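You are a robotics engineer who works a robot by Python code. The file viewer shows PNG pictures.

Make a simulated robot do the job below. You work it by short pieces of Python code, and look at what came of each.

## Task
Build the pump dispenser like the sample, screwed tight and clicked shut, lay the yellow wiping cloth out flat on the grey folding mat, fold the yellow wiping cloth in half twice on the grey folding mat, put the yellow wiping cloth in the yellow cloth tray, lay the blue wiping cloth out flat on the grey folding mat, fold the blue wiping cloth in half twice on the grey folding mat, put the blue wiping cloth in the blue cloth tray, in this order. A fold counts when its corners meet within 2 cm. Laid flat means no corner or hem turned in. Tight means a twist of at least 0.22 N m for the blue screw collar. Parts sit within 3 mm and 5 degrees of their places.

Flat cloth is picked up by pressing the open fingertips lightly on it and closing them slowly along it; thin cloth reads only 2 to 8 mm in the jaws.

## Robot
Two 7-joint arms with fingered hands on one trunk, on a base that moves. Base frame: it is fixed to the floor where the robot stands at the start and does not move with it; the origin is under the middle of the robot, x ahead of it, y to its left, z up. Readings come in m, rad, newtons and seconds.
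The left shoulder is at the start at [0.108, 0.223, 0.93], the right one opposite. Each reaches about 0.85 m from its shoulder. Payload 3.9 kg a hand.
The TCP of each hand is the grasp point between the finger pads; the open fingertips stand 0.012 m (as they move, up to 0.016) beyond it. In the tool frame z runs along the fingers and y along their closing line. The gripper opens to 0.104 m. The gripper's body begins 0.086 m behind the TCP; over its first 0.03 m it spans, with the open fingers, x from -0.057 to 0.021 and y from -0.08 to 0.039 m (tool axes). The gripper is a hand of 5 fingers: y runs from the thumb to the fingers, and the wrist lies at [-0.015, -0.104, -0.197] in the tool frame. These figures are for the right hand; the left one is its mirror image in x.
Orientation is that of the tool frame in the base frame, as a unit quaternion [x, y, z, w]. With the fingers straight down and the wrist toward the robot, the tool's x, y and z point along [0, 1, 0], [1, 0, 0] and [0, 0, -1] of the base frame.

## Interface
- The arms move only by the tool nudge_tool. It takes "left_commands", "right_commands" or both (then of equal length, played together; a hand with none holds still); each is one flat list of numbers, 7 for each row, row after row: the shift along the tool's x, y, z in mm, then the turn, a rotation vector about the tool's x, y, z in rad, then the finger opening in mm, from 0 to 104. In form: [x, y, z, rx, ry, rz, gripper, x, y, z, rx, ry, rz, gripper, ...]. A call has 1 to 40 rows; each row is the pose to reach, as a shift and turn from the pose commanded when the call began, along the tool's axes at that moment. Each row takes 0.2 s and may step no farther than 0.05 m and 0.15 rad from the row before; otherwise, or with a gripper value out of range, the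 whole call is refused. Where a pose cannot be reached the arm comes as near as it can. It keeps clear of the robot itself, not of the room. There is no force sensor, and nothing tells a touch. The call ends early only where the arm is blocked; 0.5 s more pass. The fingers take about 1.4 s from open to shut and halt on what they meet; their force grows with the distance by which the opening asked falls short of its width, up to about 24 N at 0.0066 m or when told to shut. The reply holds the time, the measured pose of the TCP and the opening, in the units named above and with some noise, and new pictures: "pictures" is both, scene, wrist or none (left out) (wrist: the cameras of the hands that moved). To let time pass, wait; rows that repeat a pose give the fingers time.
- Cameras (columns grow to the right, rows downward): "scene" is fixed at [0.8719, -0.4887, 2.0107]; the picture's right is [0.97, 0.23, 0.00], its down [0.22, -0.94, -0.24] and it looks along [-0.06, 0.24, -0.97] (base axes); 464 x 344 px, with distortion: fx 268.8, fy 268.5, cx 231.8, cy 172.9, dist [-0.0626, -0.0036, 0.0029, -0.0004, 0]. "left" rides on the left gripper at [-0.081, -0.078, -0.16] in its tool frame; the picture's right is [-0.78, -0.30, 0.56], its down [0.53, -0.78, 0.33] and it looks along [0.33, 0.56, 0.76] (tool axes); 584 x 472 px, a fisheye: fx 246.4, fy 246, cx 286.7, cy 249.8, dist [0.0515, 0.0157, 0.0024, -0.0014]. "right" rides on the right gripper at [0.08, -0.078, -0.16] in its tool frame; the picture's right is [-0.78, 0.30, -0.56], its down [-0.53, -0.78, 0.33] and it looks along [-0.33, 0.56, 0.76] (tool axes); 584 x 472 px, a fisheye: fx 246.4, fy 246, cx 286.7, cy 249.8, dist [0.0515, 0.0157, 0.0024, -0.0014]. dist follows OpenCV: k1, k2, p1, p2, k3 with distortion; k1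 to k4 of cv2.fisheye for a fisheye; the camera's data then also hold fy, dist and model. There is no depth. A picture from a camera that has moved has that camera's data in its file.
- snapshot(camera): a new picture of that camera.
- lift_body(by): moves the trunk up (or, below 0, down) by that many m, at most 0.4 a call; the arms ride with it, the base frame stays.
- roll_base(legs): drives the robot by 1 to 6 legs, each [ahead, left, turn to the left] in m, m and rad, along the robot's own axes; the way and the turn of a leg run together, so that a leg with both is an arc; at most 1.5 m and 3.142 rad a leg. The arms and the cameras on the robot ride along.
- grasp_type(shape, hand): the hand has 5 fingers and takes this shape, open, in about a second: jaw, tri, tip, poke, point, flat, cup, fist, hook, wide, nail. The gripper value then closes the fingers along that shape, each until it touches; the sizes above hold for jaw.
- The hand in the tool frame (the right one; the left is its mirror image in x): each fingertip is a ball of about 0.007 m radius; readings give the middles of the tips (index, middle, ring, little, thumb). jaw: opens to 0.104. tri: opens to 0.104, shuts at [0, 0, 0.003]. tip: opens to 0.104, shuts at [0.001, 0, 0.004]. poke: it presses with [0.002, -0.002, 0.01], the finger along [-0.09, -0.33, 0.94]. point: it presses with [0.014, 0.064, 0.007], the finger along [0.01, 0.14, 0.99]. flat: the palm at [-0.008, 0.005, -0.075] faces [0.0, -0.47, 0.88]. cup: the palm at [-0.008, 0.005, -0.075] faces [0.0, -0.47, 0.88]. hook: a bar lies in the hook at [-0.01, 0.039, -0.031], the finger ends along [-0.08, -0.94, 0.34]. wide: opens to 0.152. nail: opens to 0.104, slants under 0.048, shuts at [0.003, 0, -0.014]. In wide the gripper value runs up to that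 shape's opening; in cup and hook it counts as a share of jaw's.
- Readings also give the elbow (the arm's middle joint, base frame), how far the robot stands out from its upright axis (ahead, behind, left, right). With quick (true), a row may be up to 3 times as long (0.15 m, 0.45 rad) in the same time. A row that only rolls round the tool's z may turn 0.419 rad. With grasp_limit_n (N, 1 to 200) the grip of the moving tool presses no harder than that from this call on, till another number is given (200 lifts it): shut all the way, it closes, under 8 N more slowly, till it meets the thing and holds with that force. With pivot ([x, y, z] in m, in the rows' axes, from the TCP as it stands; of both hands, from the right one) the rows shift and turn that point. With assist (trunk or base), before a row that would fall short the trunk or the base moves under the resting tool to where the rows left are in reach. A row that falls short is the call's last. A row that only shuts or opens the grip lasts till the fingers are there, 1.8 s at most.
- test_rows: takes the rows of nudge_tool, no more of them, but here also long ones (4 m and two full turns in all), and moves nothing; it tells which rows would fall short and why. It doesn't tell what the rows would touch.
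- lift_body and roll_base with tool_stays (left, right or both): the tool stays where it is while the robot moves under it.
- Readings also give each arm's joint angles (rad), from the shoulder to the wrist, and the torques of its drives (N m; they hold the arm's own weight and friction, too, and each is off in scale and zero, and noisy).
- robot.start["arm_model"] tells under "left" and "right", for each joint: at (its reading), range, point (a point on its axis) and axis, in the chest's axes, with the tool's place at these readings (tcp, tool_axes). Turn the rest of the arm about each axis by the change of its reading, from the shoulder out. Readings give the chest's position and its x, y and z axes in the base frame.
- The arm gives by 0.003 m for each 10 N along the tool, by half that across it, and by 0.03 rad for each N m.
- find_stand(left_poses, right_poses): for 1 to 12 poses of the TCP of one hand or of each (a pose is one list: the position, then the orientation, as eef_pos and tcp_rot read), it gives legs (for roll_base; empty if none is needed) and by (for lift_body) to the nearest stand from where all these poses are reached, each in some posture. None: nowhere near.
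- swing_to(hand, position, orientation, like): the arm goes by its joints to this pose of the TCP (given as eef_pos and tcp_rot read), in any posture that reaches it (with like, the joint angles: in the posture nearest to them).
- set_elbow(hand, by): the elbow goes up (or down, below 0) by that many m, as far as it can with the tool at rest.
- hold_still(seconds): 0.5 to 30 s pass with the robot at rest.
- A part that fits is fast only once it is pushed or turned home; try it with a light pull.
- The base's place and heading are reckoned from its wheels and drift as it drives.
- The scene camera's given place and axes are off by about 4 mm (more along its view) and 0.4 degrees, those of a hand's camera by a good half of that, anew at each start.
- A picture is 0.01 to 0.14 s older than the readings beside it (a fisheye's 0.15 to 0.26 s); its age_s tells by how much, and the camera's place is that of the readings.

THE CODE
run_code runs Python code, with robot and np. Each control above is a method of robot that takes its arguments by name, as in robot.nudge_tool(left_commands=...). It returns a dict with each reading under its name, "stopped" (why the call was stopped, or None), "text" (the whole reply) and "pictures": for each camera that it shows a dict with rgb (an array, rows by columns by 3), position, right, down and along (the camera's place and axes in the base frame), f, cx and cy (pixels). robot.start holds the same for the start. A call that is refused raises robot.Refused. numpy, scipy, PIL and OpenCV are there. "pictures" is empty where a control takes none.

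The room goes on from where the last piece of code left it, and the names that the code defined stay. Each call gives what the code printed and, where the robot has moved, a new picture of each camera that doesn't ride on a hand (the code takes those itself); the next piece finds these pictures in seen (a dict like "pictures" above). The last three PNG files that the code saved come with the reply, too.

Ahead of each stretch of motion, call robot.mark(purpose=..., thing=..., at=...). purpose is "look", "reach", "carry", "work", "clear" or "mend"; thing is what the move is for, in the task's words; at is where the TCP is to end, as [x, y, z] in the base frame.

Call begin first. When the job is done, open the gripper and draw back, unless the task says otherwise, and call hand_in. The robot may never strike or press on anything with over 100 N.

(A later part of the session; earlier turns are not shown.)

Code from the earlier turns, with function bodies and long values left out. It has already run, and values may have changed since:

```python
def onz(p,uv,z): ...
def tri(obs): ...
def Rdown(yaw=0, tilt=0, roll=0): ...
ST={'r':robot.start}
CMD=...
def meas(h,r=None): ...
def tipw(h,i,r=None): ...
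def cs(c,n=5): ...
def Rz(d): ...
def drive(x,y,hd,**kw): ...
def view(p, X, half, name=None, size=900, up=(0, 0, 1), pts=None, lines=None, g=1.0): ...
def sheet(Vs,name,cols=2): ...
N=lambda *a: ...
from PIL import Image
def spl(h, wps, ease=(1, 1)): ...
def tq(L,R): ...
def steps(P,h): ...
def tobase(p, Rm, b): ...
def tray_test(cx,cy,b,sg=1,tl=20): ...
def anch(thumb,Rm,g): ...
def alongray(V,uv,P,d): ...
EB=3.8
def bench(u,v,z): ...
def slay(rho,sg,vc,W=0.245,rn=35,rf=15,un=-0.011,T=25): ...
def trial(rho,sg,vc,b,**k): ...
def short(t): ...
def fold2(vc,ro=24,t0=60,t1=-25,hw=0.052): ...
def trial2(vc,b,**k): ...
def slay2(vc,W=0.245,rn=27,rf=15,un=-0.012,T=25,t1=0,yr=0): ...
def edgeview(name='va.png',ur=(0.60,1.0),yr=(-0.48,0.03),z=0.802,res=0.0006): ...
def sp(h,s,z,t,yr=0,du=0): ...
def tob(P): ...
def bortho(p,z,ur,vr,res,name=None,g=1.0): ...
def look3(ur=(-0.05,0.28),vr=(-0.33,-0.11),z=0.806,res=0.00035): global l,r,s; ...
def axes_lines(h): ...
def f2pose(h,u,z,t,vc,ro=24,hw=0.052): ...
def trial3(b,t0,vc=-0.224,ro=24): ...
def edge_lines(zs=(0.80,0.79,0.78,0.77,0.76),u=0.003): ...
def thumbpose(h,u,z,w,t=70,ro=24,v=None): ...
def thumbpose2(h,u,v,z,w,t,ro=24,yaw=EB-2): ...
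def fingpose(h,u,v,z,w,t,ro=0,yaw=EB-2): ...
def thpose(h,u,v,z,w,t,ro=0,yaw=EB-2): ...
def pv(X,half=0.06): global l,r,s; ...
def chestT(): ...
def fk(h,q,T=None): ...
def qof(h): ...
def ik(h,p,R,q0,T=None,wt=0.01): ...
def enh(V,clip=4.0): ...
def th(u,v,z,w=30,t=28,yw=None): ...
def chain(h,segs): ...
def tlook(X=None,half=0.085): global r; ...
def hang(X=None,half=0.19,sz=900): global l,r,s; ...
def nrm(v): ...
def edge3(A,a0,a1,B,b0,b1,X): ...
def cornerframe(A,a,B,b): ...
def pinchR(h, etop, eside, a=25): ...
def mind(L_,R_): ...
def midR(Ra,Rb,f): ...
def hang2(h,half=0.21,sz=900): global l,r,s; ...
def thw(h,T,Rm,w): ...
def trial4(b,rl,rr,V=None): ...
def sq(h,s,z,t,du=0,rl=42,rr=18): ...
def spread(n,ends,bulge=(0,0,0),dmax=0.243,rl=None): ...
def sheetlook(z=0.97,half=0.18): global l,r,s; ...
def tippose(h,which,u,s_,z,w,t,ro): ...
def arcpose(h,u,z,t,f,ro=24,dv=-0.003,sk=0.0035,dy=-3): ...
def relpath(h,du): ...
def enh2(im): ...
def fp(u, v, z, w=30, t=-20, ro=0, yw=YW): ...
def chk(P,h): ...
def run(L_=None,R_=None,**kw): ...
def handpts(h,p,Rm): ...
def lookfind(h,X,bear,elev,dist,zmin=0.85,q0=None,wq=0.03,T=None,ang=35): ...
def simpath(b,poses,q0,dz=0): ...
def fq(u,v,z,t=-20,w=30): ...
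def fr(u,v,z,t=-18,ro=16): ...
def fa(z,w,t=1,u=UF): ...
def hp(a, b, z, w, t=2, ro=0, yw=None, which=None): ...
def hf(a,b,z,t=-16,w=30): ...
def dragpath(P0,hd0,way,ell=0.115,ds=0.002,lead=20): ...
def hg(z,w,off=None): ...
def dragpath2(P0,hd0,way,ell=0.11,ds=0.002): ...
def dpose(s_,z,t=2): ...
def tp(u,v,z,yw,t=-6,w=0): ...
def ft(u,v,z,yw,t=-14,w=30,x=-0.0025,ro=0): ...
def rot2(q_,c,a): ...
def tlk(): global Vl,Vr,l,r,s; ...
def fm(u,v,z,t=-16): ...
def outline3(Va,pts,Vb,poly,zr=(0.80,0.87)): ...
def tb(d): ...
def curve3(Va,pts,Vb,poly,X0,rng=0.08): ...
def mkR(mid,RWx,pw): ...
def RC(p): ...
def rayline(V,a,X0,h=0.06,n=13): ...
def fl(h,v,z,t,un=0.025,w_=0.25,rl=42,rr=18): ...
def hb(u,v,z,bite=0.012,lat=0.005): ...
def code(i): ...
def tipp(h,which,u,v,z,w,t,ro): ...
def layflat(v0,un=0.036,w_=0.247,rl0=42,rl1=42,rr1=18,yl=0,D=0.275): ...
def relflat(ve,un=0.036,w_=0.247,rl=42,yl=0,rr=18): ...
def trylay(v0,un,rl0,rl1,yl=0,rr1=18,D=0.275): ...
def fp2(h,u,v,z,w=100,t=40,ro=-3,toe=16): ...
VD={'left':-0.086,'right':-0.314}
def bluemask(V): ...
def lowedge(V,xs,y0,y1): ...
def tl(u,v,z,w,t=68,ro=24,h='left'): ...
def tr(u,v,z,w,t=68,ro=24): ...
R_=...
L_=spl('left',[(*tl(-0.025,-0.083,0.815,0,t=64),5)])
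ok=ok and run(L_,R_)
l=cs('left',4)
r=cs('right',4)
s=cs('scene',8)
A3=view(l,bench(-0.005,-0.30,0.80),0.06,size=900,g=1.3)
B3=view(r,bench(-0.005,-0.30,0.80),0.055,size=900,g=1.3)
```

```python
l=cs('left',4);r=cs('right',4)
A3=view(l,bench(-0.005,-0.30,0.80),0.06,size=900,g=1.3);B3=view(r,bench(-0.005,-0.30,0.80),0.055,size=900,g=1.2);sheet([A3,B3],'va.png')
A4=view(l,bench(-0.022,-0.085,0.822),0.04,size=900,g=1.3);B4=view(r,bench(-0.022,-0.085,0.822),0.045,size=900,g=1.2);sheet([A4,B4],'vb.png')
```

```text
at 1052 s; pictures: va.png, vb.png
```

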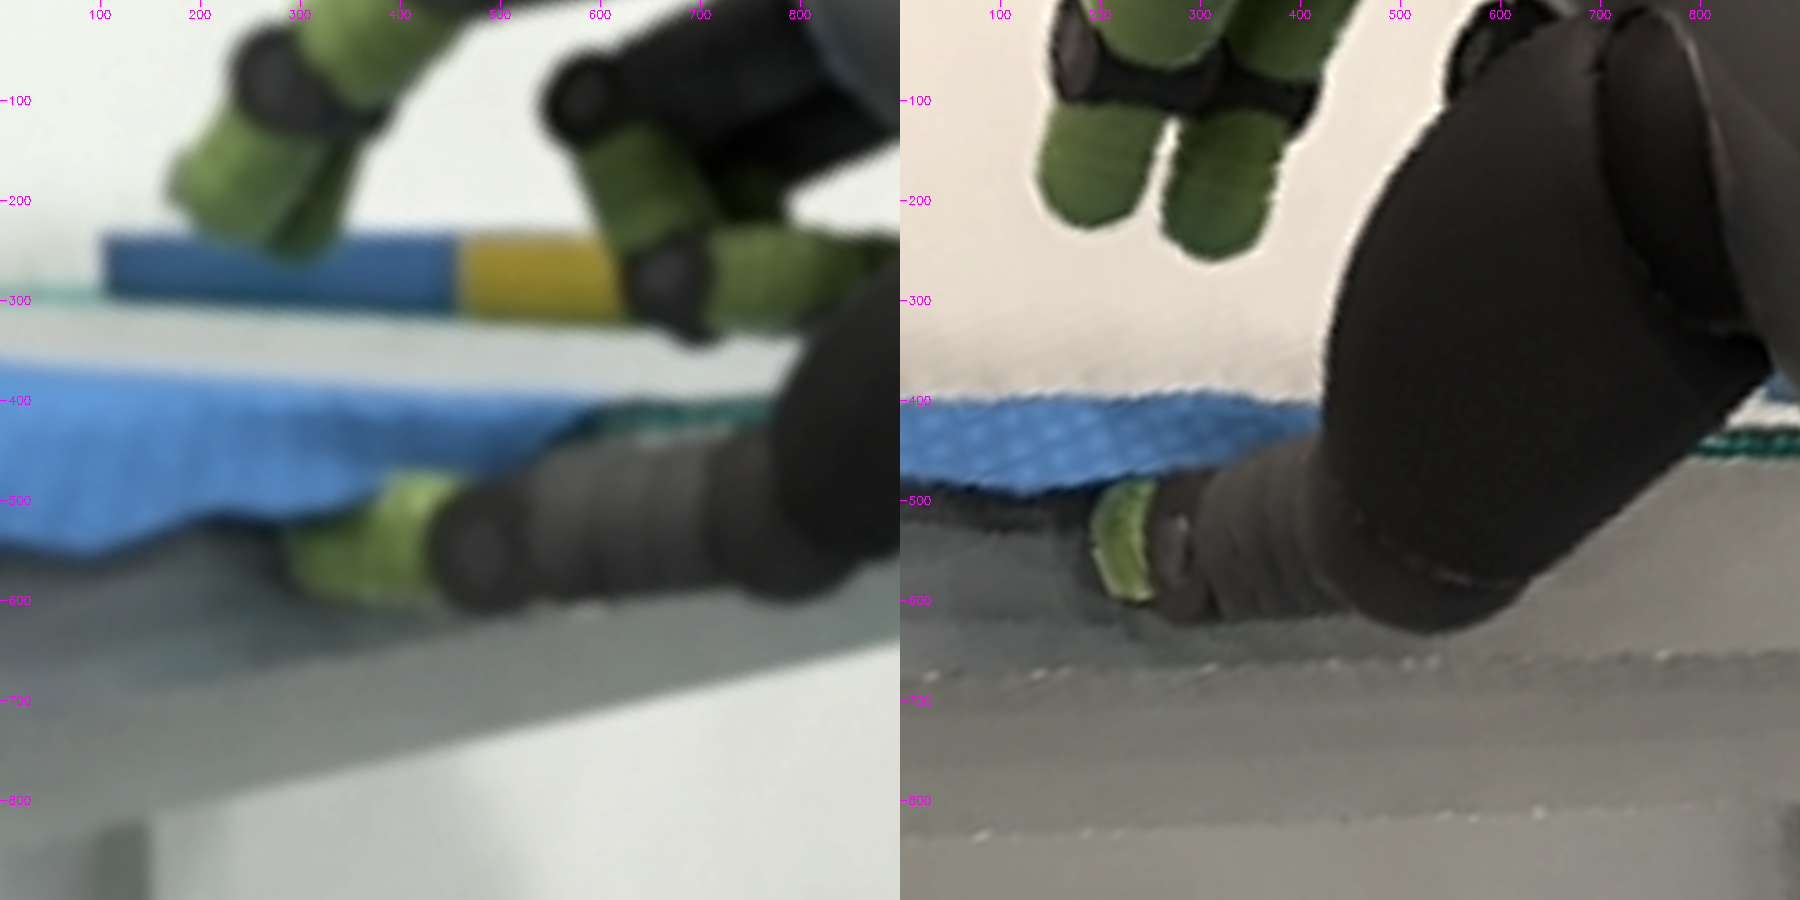

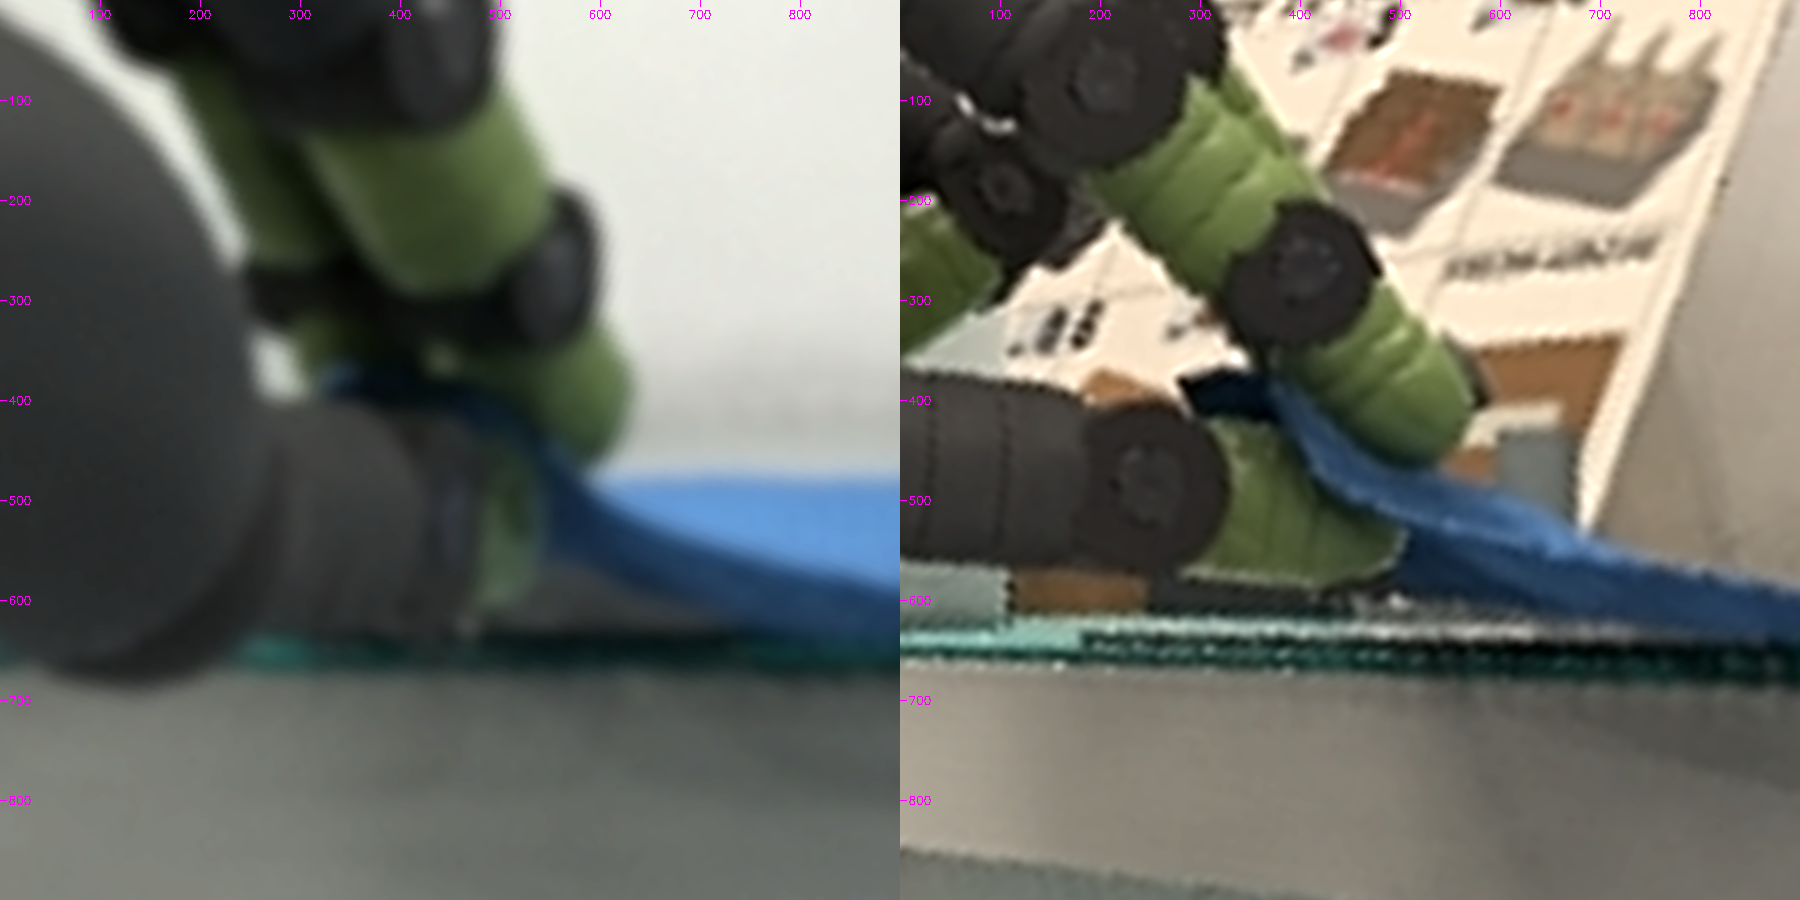

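```python
R_=spl('right',[(*tr(-0.0108,-0.279,0.803,25),1),(*tr(-0.007,-0.282,0.811,22),1),(*tr(0.0,-0.290,0.8135,22),2),(*tr(0.0015,-0.305,0.813,22),2),(*tr(0.0015,-0.3215,0.813,22),3)])
ok=run(None,R_)
l=cs('left',4);r=cs('right',4);s=cs('scene',8)
A3=view(l,bench(-0.0,-0.32,0.815),0.045,size=900,g=1.3);B3=view(r,bench(-0.0,-0.32,0.815),0.04,size=900,g=1.2);sheet([A3,B3],'va.png')
bortho(s,0.812,(-0.07,0.07),(-0.37,-0.03),0.0002,'vb.png')
print([np.round(tob(tipw('right',i)),4).tolist() for i in (0,1,4)])
```

```text
right [ 0.6886 -0.322   0.8285] err mm [ 0.6 -1.6 -2.2] rot [-0.002 -0.006 -0.002] w 0.0228 q [-0.53  0.82 -0.68  1.7  -2.25 -1.23  2.83] tau [-1.1, 7.51, 2.39, 4.82, -0.41, -1.06, 0.04] elb [0.3937, -0.5989, 1.0236]
t 1054.5 base [0.3881, -0.1332, 0.215] chest [0.3593, -0.1414, 1.2339]
[[0.0136, -0.3127, 0.8457], [0.0206, -0.3297, 0.8423], [0.0026, -0.3215, 0.8094]]
at 1055 s; pictures: scene, va.png, vb.png
```

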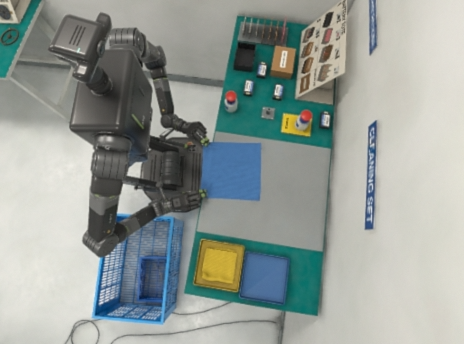

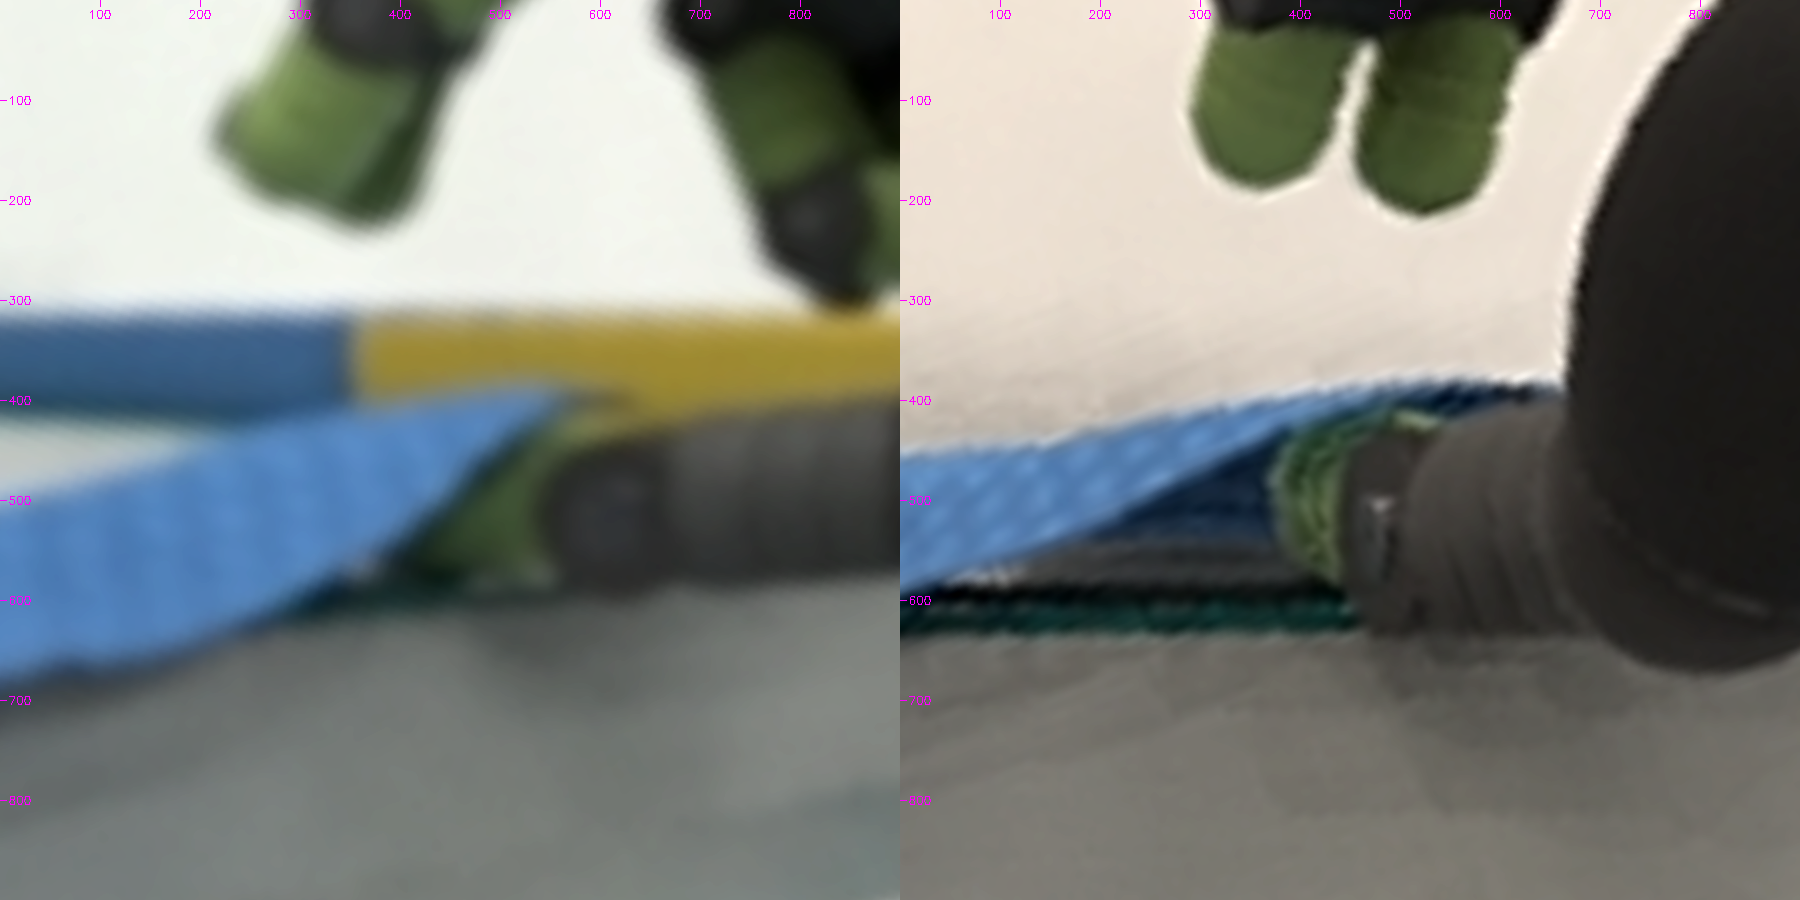

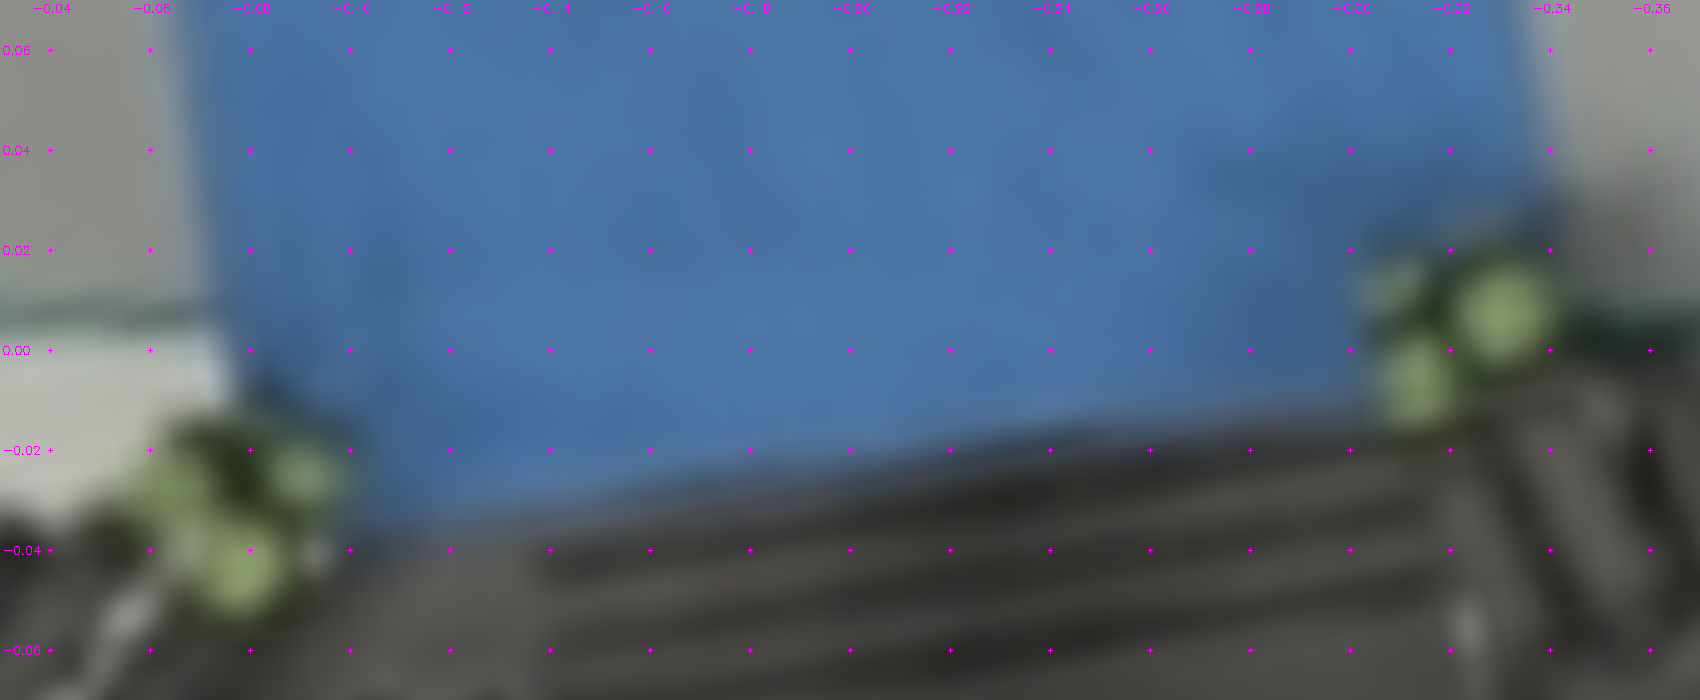

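```python
def pair(mid,yaw,z,t,w_=0.242,rl=15,rr=27):
    hv=Rz(yaw)@np.array([0,w_/2,0]);m=np.array([mid[0],mid[1],z])
    return {'left':(m+hv+[0,0,0.001],Rdown(yaw,t,-rl)),'right':(m-hv,Rdown(yaw,t,rr))}
Rc=spl('right',[(*tr(0.002,-0.3235,0.8145,12),2),(*tr(0.002,-0.3240,0.8155,0),2)]);Rc+=[Rc[-1]]*2
sv={h:CMD[h] for h in CMD};CMD['right']=Rc[-1]
print(np.linalg.norm(CMD['left'][0]-CMD['right'][0]))
wps=[(pair(bench(0.015,-0.203,0),EB+4,0.875,42,rl=22,rr=25),5),(pair(bench(0.10,-0.17,0),EB-6,0.985,14,rl=19,rr=26),6),(pair((0.862,-0.105),-17.7,1.10,0),7)]
PL={h:spl(h,[(*q[h],0,n) for q,n in wps]) for h in ('left','right')}
print(steps(PL['left'],'left'),steps(PL['right'],'right'),np.round([np.linalg.norm(a[0]-b[0]) for a,b in zip(PL['left'],PL['right'])],3),mind(PL['left'],PL['right']).min())
for h in sv: CMD[h]=sv[h]
UN=-0.011;W=0.242;V0=-0.143
BA=(0.40,0.0,-47)
sl=((0.165,1.085,0,2),(0.165,1.067,0,2),(0.08,1.032,4,4),(0.02,0.977,8,5),(-0.033,0.922,10,5),(0.035,0.915,13,4),(0.09,0.884,19,2),(0.13,0.825,27,0),(0.18,0.826,-6,0))
ext={h:PL[h]+[[*tobase(*sp(h,*w),BA),0] for w in sl] for h in PL}
print(tq(ext['left'],ext['right'])[:400])
```

```text
0.24294240448337298
(np.float64(0.030868511640348286), 0.08542182175171208) (np.float64(0.02524334977506726), 0.09230906919505272) [0.243 0.243 0.242 0.242 0.242 0.242 0.242 0.242 0.242 0.242 0.242 0.242 0.241 0.241 0.241 0.241 0.242 0.242] 0.208
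right hand would fall short: row 9, 10, 11, 12, 13, 14, 15, 16, 17, 18, 19, 20, 21, 22, 23, 24, 25 (row 9: joint 4 at its end (1 is at the shoulder); short by 0.008 m and 0.035 rad; another posture of the arm reaches the last pose; with assist the robot looks for a place from which the rows are in reach)
at 1055 s; pictures: scene
```

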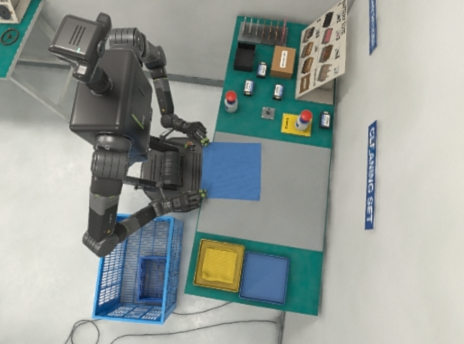

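```python
def mkl(wps):
    sv={h:CMD[h] for h in CMD};CMD['right']=Rc[-1]
    PL={h:spl(h,[(*q[h],0,n) for q,n in wps]) for h in ('left','right')}
    for h in sv: CMD[h]=sv[h]
    return PL
for nm,wps in {
 'a':[(pair(bench(0.025,-0.203,0),EB+4,0.87,40,rl=22,rr=25),5),(pair(bench(0.14,-0.18,0),EB-2,0.975,10,rl=19,rr=26),6),(pair((0.90,-0.12),-10,1.09,0),7)],
 'b':[(pair(bench(0.025,-0.203,0),EB+4,0.87,40,rl=22,rr=25),5),(pair(bench(0.14,-0.17,0),EB-4,0.975,10,rl=19,rr=26),6),(pair((0.89,-0.09),-17.7,1.09,0),7)]}.items():
    PL=mkl(wps)
    print(nm,tq(PL['left'],PL['right'])[:300])
    ext={h:PL[h]+[[*tobase(*sp(h,*w),BA),0] for w in sl] for h in PL}
    print('   ',tq(ext['left'],ext['right'])[:400])
    for path in (ext['right'],):
        q=np.array(ST['r']['right_joint angles'])
        for i,(p,Rm,g) in enumerate(path):
            q,e=ik('right',p,Rm,q)
            if i%3==2 or i>=18: print(i+1,np.round(q,2),np.round(e,3))
print([j['range'] for j in robot.start['arm_model']['right']['joints']] if 'joints' in robot.start['arm_model']['right'] else robot.start['arm_model']['right'])
```

```text
a every row is in reach
    every row is in reach
3 [-0.63  1.02 -0.6   1.99 -1.93 -0.94  2.74] 0.0
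6 [-0.65  1.28 -0.47  2.27 -1.34 -0.75  2.52] 0.0
9 [-0.27  1.45 -0.46  2.41 -0.33 -0.67  2.04] 0.0
12 [ 0.27  1.32 -0.53  2.38  0.57 -0.9   1.48] 0.0
15 [ 0.64  1.1  -0.56  2.31  0.79 -1.29  1.4 ] 0.0
18 [ 0.85  0.94 -0.6   2.22  0.86 -1.54  1.45] 0.0
19 [ 1.39  0.36 -1.32  2.2   0.72 -2.    2.34] 0.0
20 [ 1.36  0.36 -1.36  2.2   0.68 -1.97  2.36] 0.0
21 [ 1.38  0.19 -1.52  2.24  0.74 -2.    2.63] 0.0
22 [ 1.25  0.06 -1.64  2.21  0.64 -1.99  2.75] 0.0
23 [ 1.13 -0.06 -1.78  2.11  0.53 -1.96  2.85] 0.0
24 [ 1.18  0.17 -1.74  2.14  0.55 -1.78  2.76] 0.0
25 [ 1.16  0.36 -1.72  2.07  0.57 -1.53  2.66] 0.0
26 [ 1.08  0.47 -1.71  1.9   0.6  -1.24  2.57] 0.0
27 [ 1.11  0.32 -1.92  1.86  0.17 -1.62  2.65] 0.0
b every row is in reach
    every row is in reach
3 [-0.63  1.02 -0.6   1.99 -1.93 -0.94  2.74] 0.0
6 [-0.65  1.28 -0.47  2.27 -1.33 -0.75  2.51] 0.0
9 [-0.23  1.41 -0.5   2.43 -0.3  -0.72  1.99] 0.0
12 [ 0.3   1.25 -0.56  2.43  0.49 -1.03  1.54] 0.0
15 [ 0.67  0.97 -0.61  2.39  0.65 -1.5   1.54] 0.0
18 [ 0.89  0.77 -0.66  2.31  0.69 -1.8   1.65] 0.0
19 [ 1.39  0.36 -1.32  2.2   0.72 -2.    2.34] 0.0
20 [ 1.36  0.36 -1.36  2.2   0.68 -1.97  2.36] 0.0
21 [ 1.38  0.19 -1.52  2.24  0.74 -2.    2.63] 0.0
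22 [ 1.25  0.06 -1.64  2.21  0.64 -1.99  2.75] 0.0
23 [ 1.13 -0.06 -1.78  2.11  0.53 -1.96  2.85] 0.0
24 [ 1.18  0.17 -1.74  2.14  0.55 -1.78  2.76] 0.0
25 [ 1.16  0.36 -1.72  2.07  0.57 -1.53  2.66] 0.0
26 [ 1.08  0.47 -1.71  1.9   0.6  -1.24  2.57] 0.0
27 [ 1.11  0.32 -1.92  1.86  0.17 -1.62  2.65] 0.0
{'at': [2.48954, 1.02224, -1.04214, 1.9518, -1.43082, 2.01202, -2.19213], 'range': [[-1.15192, 2.96706], [-0.40143, 2.56563], [-2.56563, 2.56563], [0.03491, 2.51327], [-2.86234, 2.86234], [-2.00713, 2.00713], [-3.00197, 3.00197]], 'point': [[0.0376, -0.1531, 0.0001], [0.0376, -0.2226, 0.0001], [0.0685, -0.3064, 0.041], [0.1417, -0.4931, 0.1541], [0.1405, -0.4344, 0.2336], [0.1249, -0.2831, 0.372], [0.1712, -0.2831, 0.3424]], 'axis': [[-0.0002, -1.0, 0.0005], [0.7963, -0.0004, -0.6049], [0.3153, -0.8531, 0.4156], [-0.948, -0.2627, 0.1798], [-0.0762, 0.7356, 0.6731], [-0.4383, 0.5816, -0.6853], [0.8424, -0.0001, -0.5388]], 'slides': [False, False, False, False, False, False, False], 'tcp': [0.2915, -0.2681, 0.2235], 'tool_axes': [[-0.0002, 1.0, -0.0005], [0.9373, 0.0004, 0.3485], [0.3485, -0.0004, -0.9373]]}
at 1055 s; pictures: scene
```

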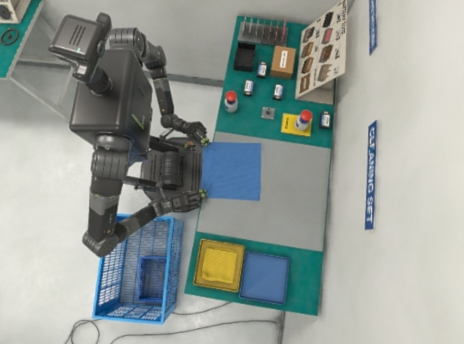

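```python
ok=run(None,Rc,grasp_limit_n=9)
l=cs('left',3);r=cs('right',3)
X=meas('right')[0]
A3=view(l,X,0.04,size=900,g=1.3);B3=view(r,X,0.035,size=900,g=1.2);sheet([A3,B3],'vb.png')
```

```text
right [ 0.6865 -0.3234  0.8212] err mm [ 2.  -0.3 -1.8] rot [-0.002 -0.006 -0.002] w 0.0 q [-0.52  0.81 -0.7   1.67 -2.26 -1.24  2.85] tau [-0.75, 7.69, 2.33, 4.82, -0.38, -0.95, 0.08] elb [0.3928, -0.5949, 1.0209]
t 1056.2 base [0.3881, -0.1332, 0.215] chest [0.3593, -0.1413, 1.2339]
at 1057 s; pictures: scene, vb.png
```

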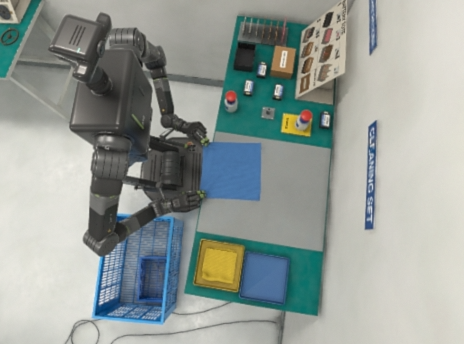

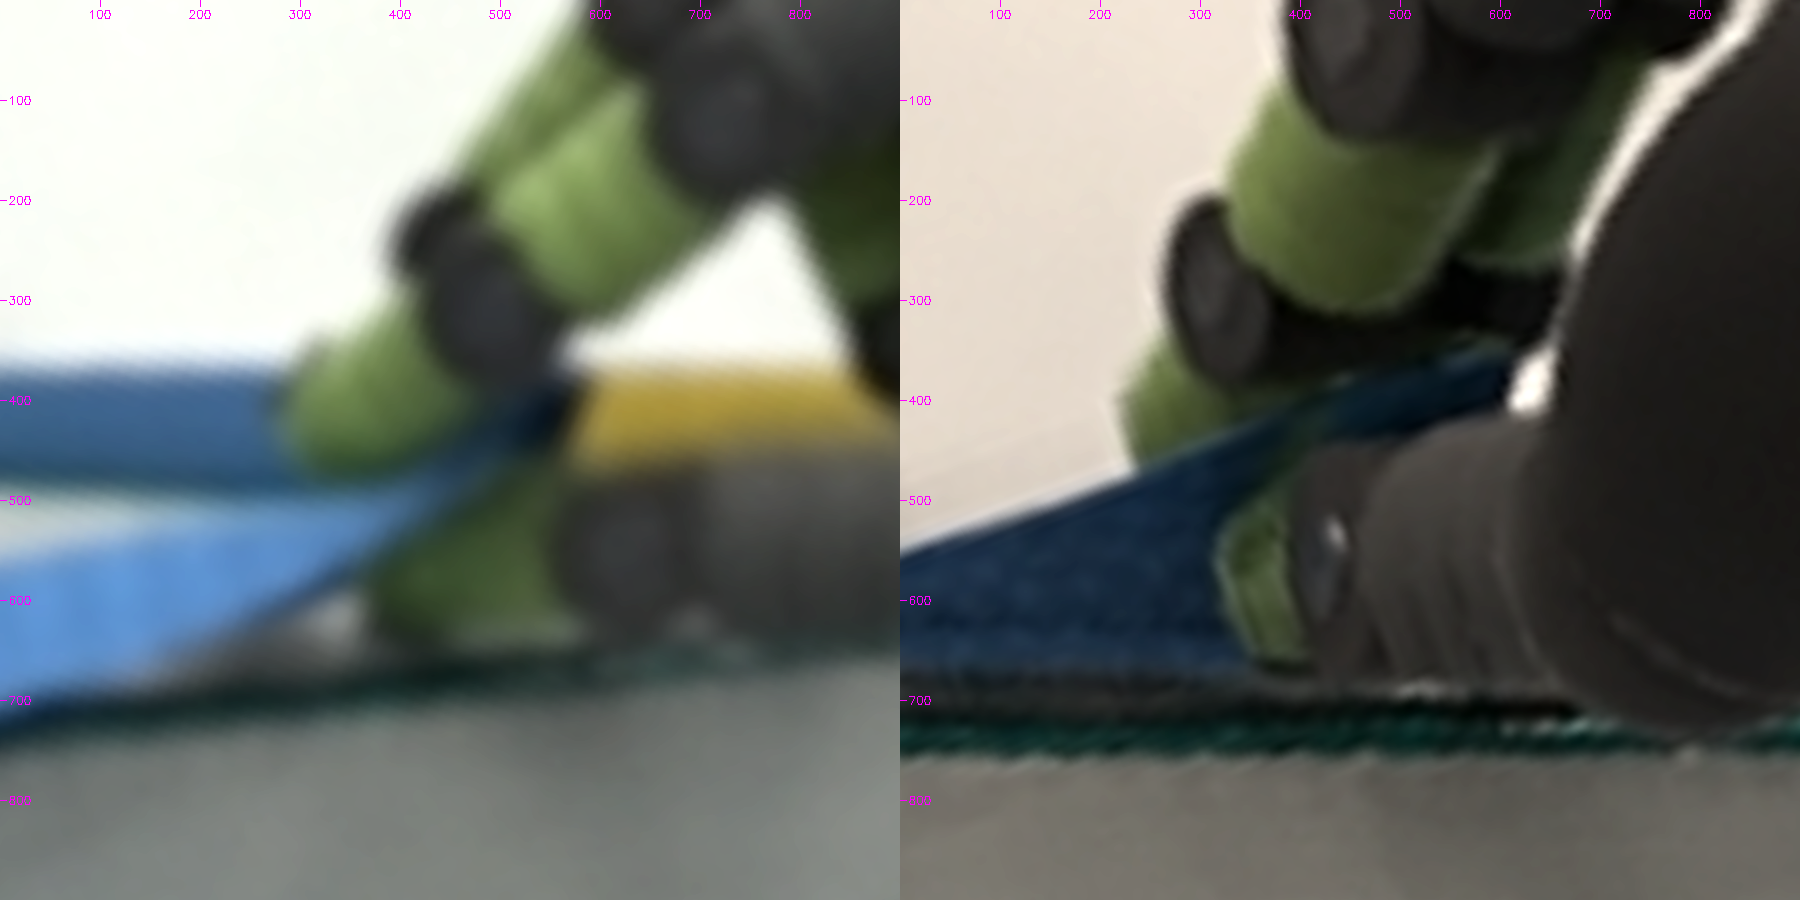

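```python
wps=[(pair(bench(0.025,-0.203,0),EB+4,0.87,40,rl=22,rr=25),5),(pair(bench(0.14,-0.172,0),EB-4,0.978,10,rl=19,rr=26),7),(pair((0.892,-0.093),-17.0,1.10,0),8)]
PL={h:spl(h,[(*q[h],0,n) for q,n in wps]) for h in ('left','right')}
robot.mark(purpose='work',thing='blue wiping cloth (first fold)',at=[float(x) for x in sp('right',0.13,0.825,27)[0]])
ok=run(PL['left'],PL['right'])
if ok:
    print(ST['r']['stands out'])
    drive(*BA)
    P={h:spl(h,[(*sp(h,0.16,1.088,0,2),0,9)]) for h in ('left','right')}
    print(np.round([np.linalg.norm(a[0]-b[0]) for a,b in zip(P['left'],P['right'])],3),steps(P['left'],'left'),steps(P['right'],'right'))
    ext={h:P[h]+[[*sp(h,*w),0] for w in sl[1:]] for h in P}
    print(tq(ext['left'],ext['right'])[:400])
```

```text
left [0.9262 0.0225 1.1006] err mm [-1.2 -0.2 -0.4] rot [-0.004 -0.005  0.002] w 0.0 q [ 1.19  0.35 -0.76  1.47  1.08 -1.45  0.39] tau [17.61, 1.01, 5.82, 3.56, 0.03, 0.9, 0.07] elb [0.6148, 0.2448, 1.1306]
right [ 0.8595 -0.2092  1.0993] err mm [ 2.9 -0.5 -0.7] rot [-0.007 -0.003 -0.001] w 0.0 q [ 0.92  0.78 -0.65  2.32  0.72 -1.81  1.63] tau [12.22, 4.46, 6.09, 1.38, -0.57, 0.53, 0.05] elb [0.6918, -0.5204, 1.0977]
t 1062.7 base [0.3881, -0.1332, 0.215] chest [0.3634, -0.1411, 1.2353]
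[0.621, 0.335, 0.402, 0.521]
left [ 0.8226 -0.3699  1.1008] err mm [0. 0. 0.] rot [0. 0. 0.] w 0.0 q [ 1.19  0.35 -0.76  1.47  1.08 -1.45  0.39] tau [17.12, 0.82, 6.09, 3.45, 0.05, 1.0, 0.05] elb [0.8449, 0.0095, 1.127]
right [ 0.5904 -0.4381  1.0981] err mm [0. 0. 0.] rot [0. 0. 0.] w 0.0 q [ 0.91  0.78 -0.65  2.32  0.72 -1.81  1.63] tau [12.16, 4.47, 5.93, 1.2, -0.63, 0.58, 0.06] elb [0.2331, -0.4657, 1.0979]
t 1066.1 base [0.3999, -0.0005, -0.782] chest [0.3797, 0.0143, 1.2356]
[0.242 0.241 0.241 0.241 0.241 0.241 0.241 0.242 0.242] (np.float64(0.018265795735656353), 0.0232414409606333) (np.float64(0.0234941164529347), 0.019091892524450458)
every row is in reach
at 1066 s; pictures: scene
```

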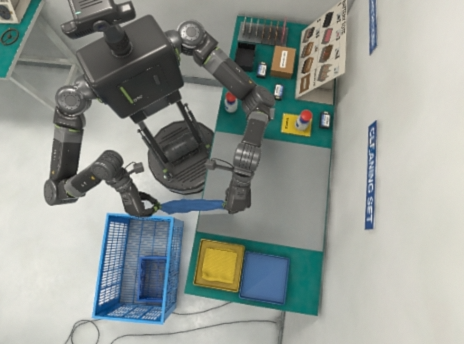

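```python
ok=run(P['left'],P['right'])
l=cs('left',3);r=cs('right',3);s=cs('scene',4)
Image.fromarray(np.hstack([bortho(p,0.801,(-0.08,0.30),(-0.52,0.02),0.0006) for p in (l,r)])).save('va.png')
X=bench(0.11,-0.30,0.90)
A=view(l,X,0.2,size=900,g=1.25);B=view(r,X,0.2,size=900,g=1.15);sheet([A,B],'vb.png')
print(tob(l['position']),tob(r['position']))
```

```text
left [ 0.9117 -0.2866  1.0871] err mm [ 0.1  0.4 -1.9] rot [-0.001 -0.003  0.002] w 0.0 q [ 1.16  0.54 -0.64  1.34  1.34 -1.51 -0.08] tau [16.9, 1.82, 5.43, 3.78, 0.27, 0.89, 0.14] elb [0.868, 0.0691, 1.1336]
right [ 0.6706 -0.3018  1.089 ] err mm [0.5 1.3 1. ] rot [-0.004  0.004  0.007] w 0.0 q [ 1.46  0.38 -1.37  2.25  0.8  -2.01  2.44] tau [13.69, 1.35, 6.66, 0.67, -0.71, -0.03, 0.05] elb [0.3997, -0.4615, 1.2021]
t 1069.4 base [0.3998, -0.0005, -0.782] chest [0.3815, 0.0164, 1.2331]
[ 0.1961 -0.2275  1.2625] [-0.0117 -0.2243  1.2686]
at 1071 s; pictures: scene, va.png, vb.png
```

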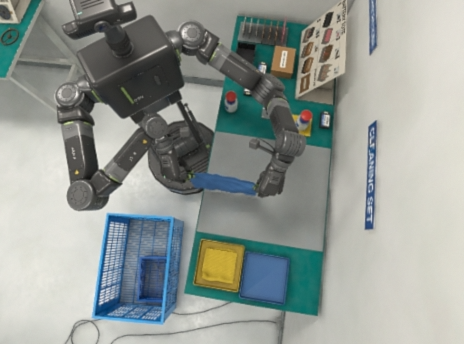

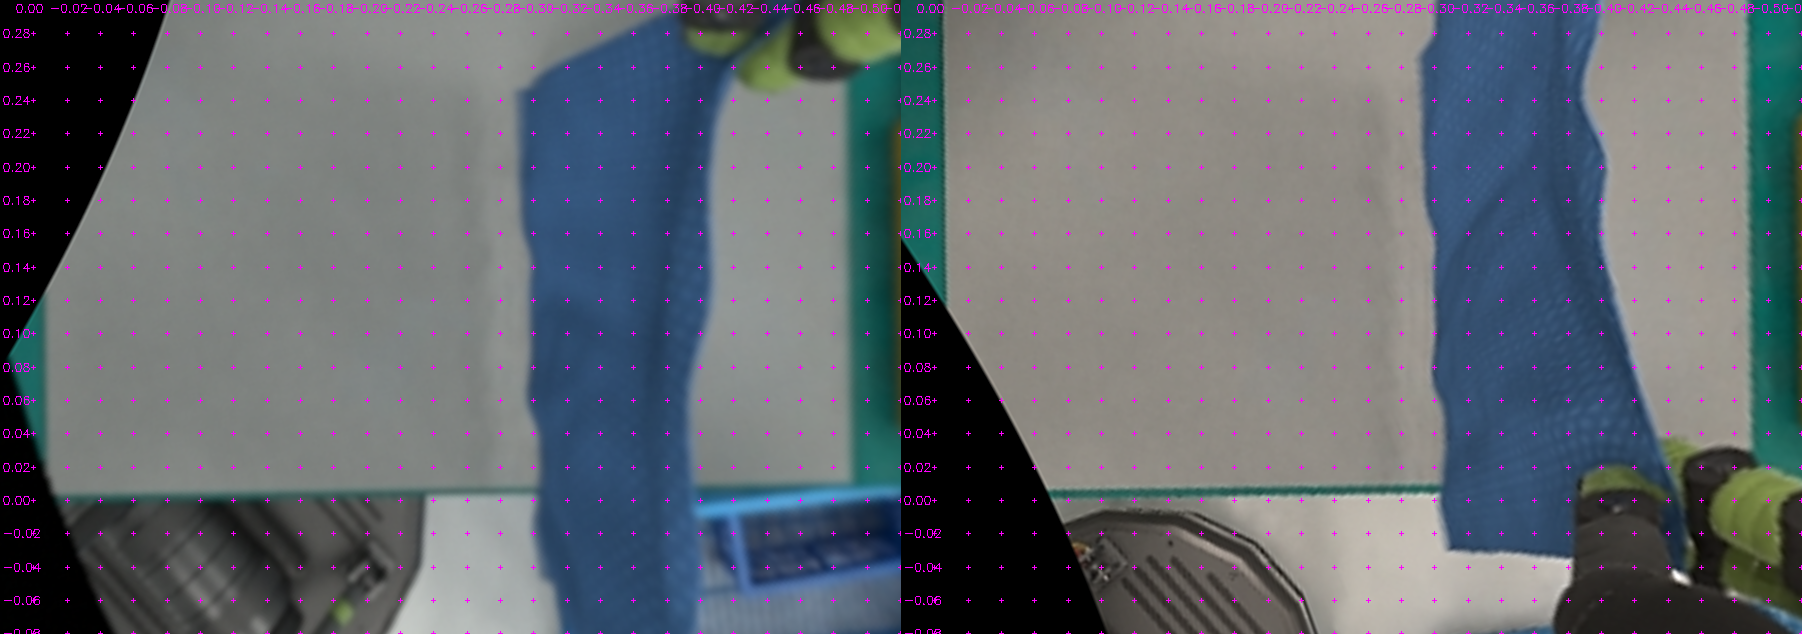

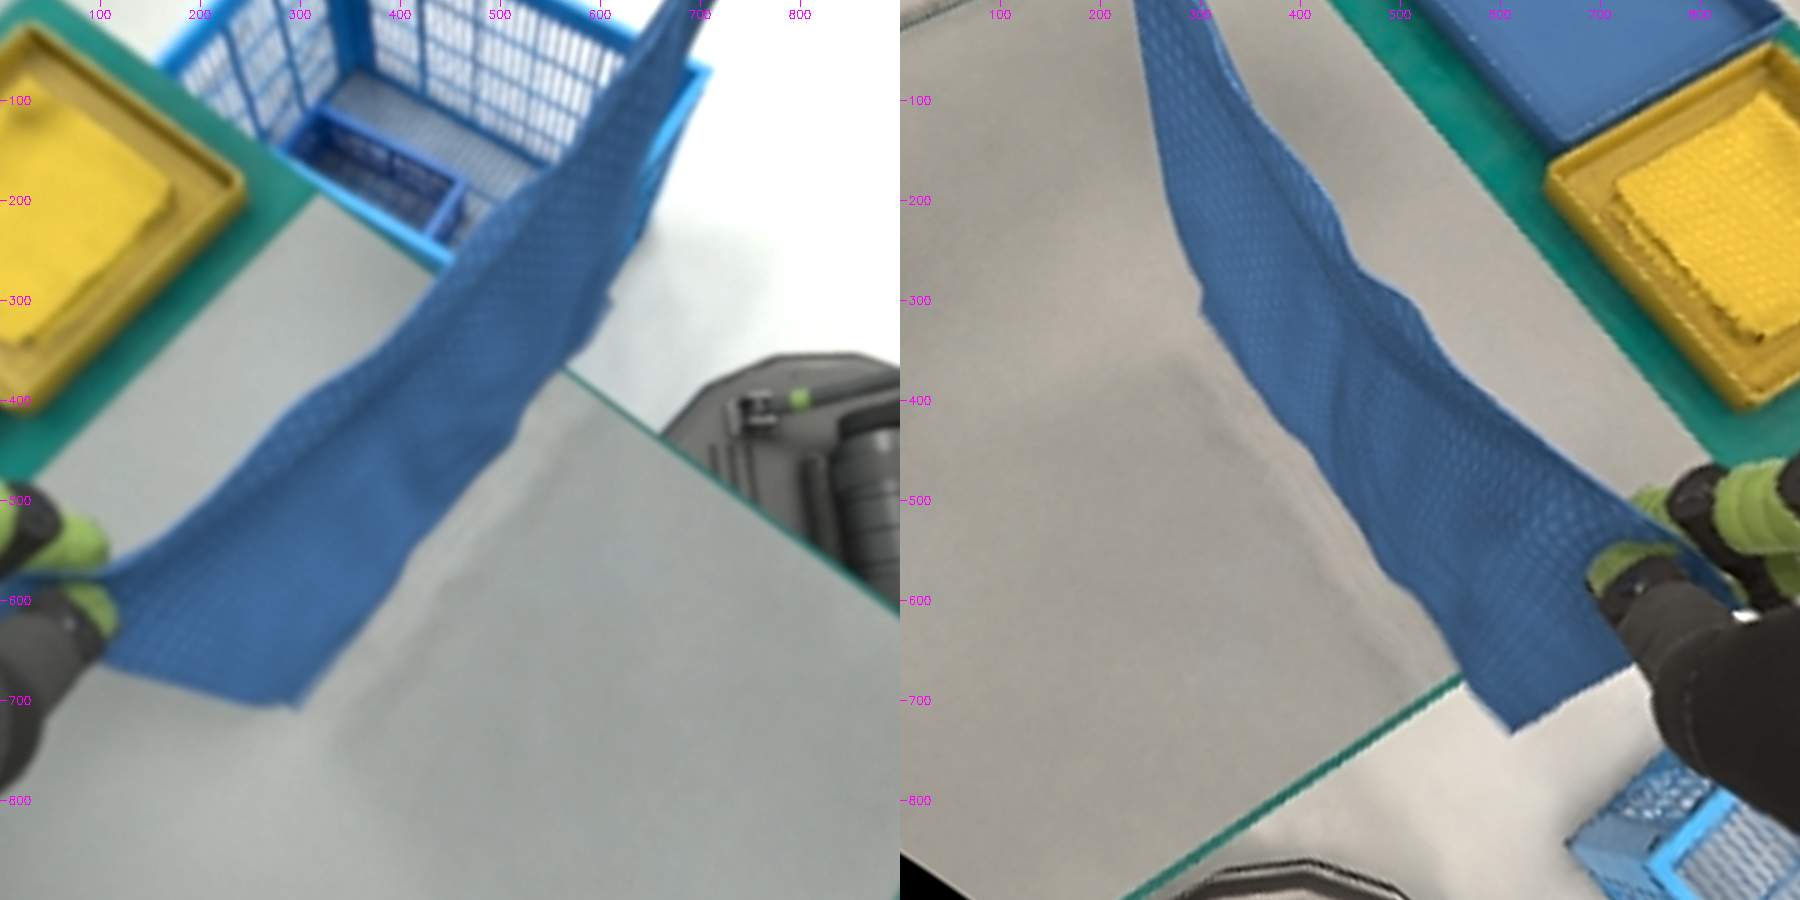

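```python
for nm,a,b in (('near',(612,298),(612,735)),('far',(297,710),(302,315))):
    X,e=tri([(A,a),(B,b)]);print(nm,tob(X).round(4),np.round(e,1).tolist())
for a in ((466,275),(600,392),(880,598)): print('edge L',tob(onz(A,a,0.80)).round(4))
for b in ((560,682),(400,790),(240,897)): print('edge R',tob(onz(B,b,0.80)).round(4))
V1=view(r,meas('right')[0],0.03,size=600,g=1.3);V2=view(l,meas('left')[0],0.03,size=600,g=1.4)
V3=view(l,meas('right')[0],0.03,size=600,g=1.3);V4=view(r,meas('left')[0],0.03,size=600,g=1.3)
sheet([V1,V2,V3,V4],'va.png')
```

```text
near [-0.0289 -0.301   0.8389] [[-0.7, -0.6], [-1.0, 0.6]]
far [ 0.2411 -0.285   0.8386] [[-0.7, -0.6], [-0.7, 0.4]]
edge L [-0.0049 -0.3841  0.8   ]
edge L [ 0.0034 -0.2762  0.8   ]
edge L [ 0.001  -0.0893  0.8   ]
edge R [ 0.0048 -0.301   0.8   ]
edge R [ 0.0036 -0.2049  0.8   ]
edge R [ 0.0029 -0.1165  0.8   ]
at 1071 s; pictures: va.png
```

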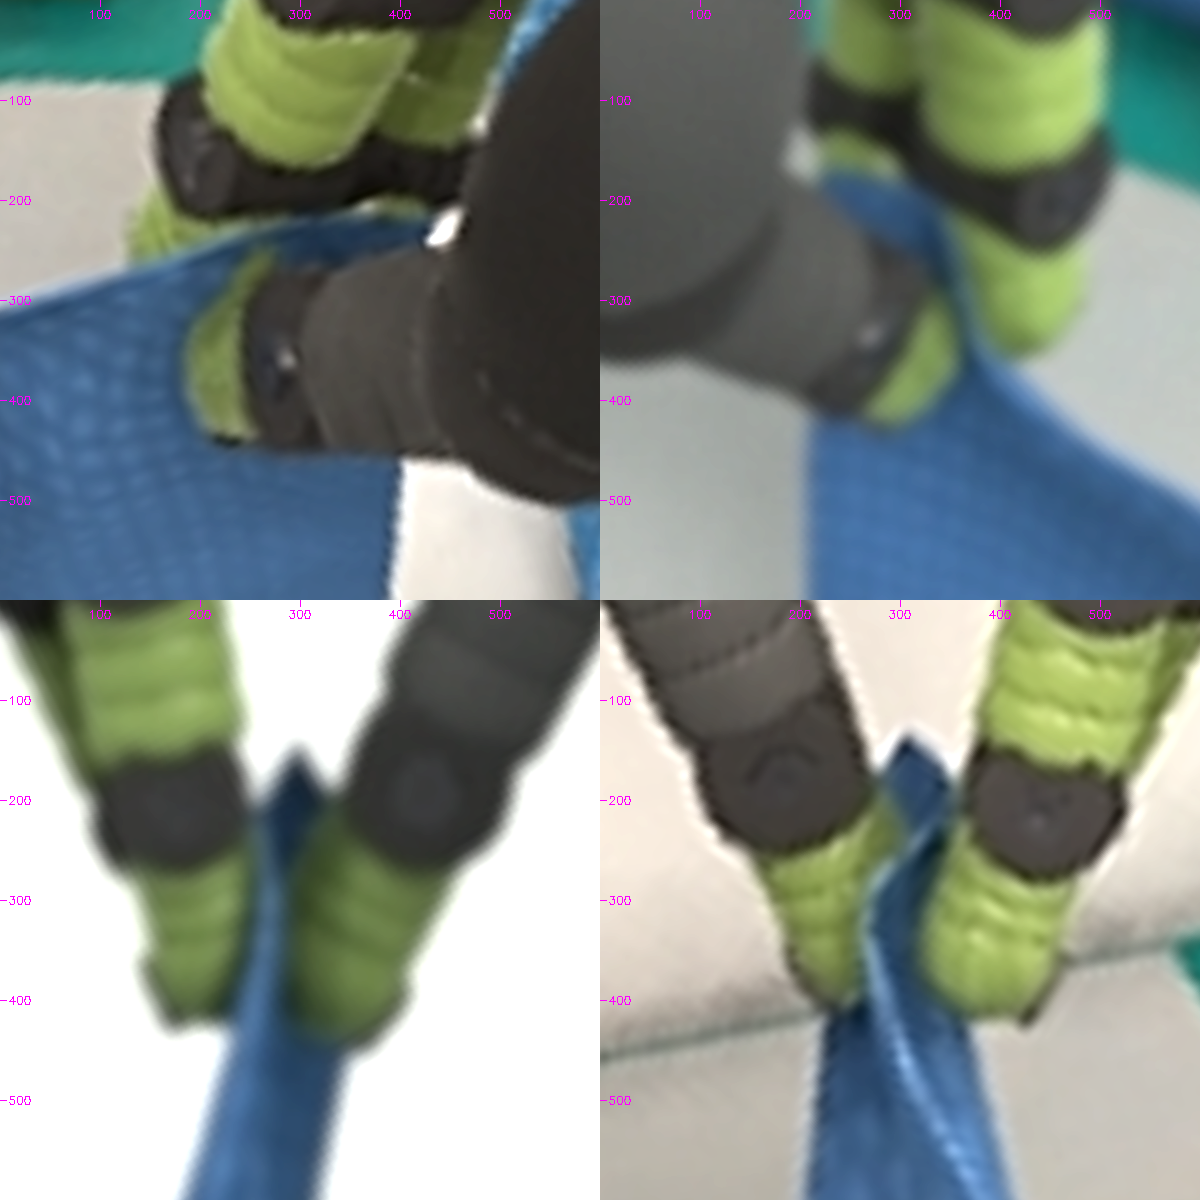

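```python
UN=-0.003
wp=((0.160,1.066,0,2,0.014,4),(0.122,1.053,2,3,0.013,4),(0.075,1.027,4,4,0.010,3),(0.012,0.972,8,5,0.005,4),(-0.048,0.920,10,5,0,5))
P={h:spl(h,[(*sp(h,s_+(sk if h=='left' else 0),z,t,yr),0,n) for s_,z,t,yr,sk,n in wp]) for h in ('left','right')}
ext={h:P[h]+[[*sp(h,*w),0] for w in ((0.025,0.914,13,4),(0.085,0.882,19,2),(0.125,0.825,27,0),(0.18,0.826,-6,0))] for h in P}
t_=tq(ext['left'],ext['right']);print(t_[:400])
if t_.startswith('every'):
    ok=run(P['left'],P['right'])
    look3((-0.06,0.29),(-0.34,-0.08),0.803,0.00042)
    X=bench(0.11,-0.22,0.83)
    A=view(l,X,0.2,size=900,g=1.25);B=view(r,X,0.2,size=900,g=1.15);sheet([A,B],'vb.png')
```

```text
every row is in reach
left [ 0.9047 -0.0798  0.92  ] err mm [-1.1 -0.8 -1. ] rot [0.    0.002 0.004] w 0.0 q [ 0.53  1.02 -0.51  1.73  1.47 -1.32 -0.23] tau [10.6, 8.31, 6.52, 3.11, 0.41, 0.46, 0.14] elb [0.8318, 0.2658, 1.0859]
right [ 0.6632 -0.0945  0.9195] err mm [-1.1  0.5 -0.5] rot [-0.003  0.001  0.001] w 0.0 q [ 1.11 -0.1  -1.78  2.09  0.52 -2.01  2.89] tau [11.25, -1.91, 5.99, 3.05, -0.48, -0.23, 0.03] elb [0.4881, -0.3376, 1.0826]
t 1075.2 base [0.3998, -0.0005, -0.782] chest [0.3811, 0.0186, 1.2351]
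left [ 0.2379 -0.0958  0.92  ] [[0.2275, -0.0999, 0.9184], [0.2441, -0.0958, 0.9128], [0.2372, -0.0893, 0.9176]]
right [-0.0041 -0.0944  0.9195] [[0.0059, -0.0954, 0.9199], [-0.0094, -0.0935, 0.9122], [-0.0017, -0.0856, 0.9178]]
at 1075 s; pictures: scene, va.png, vb.png
```

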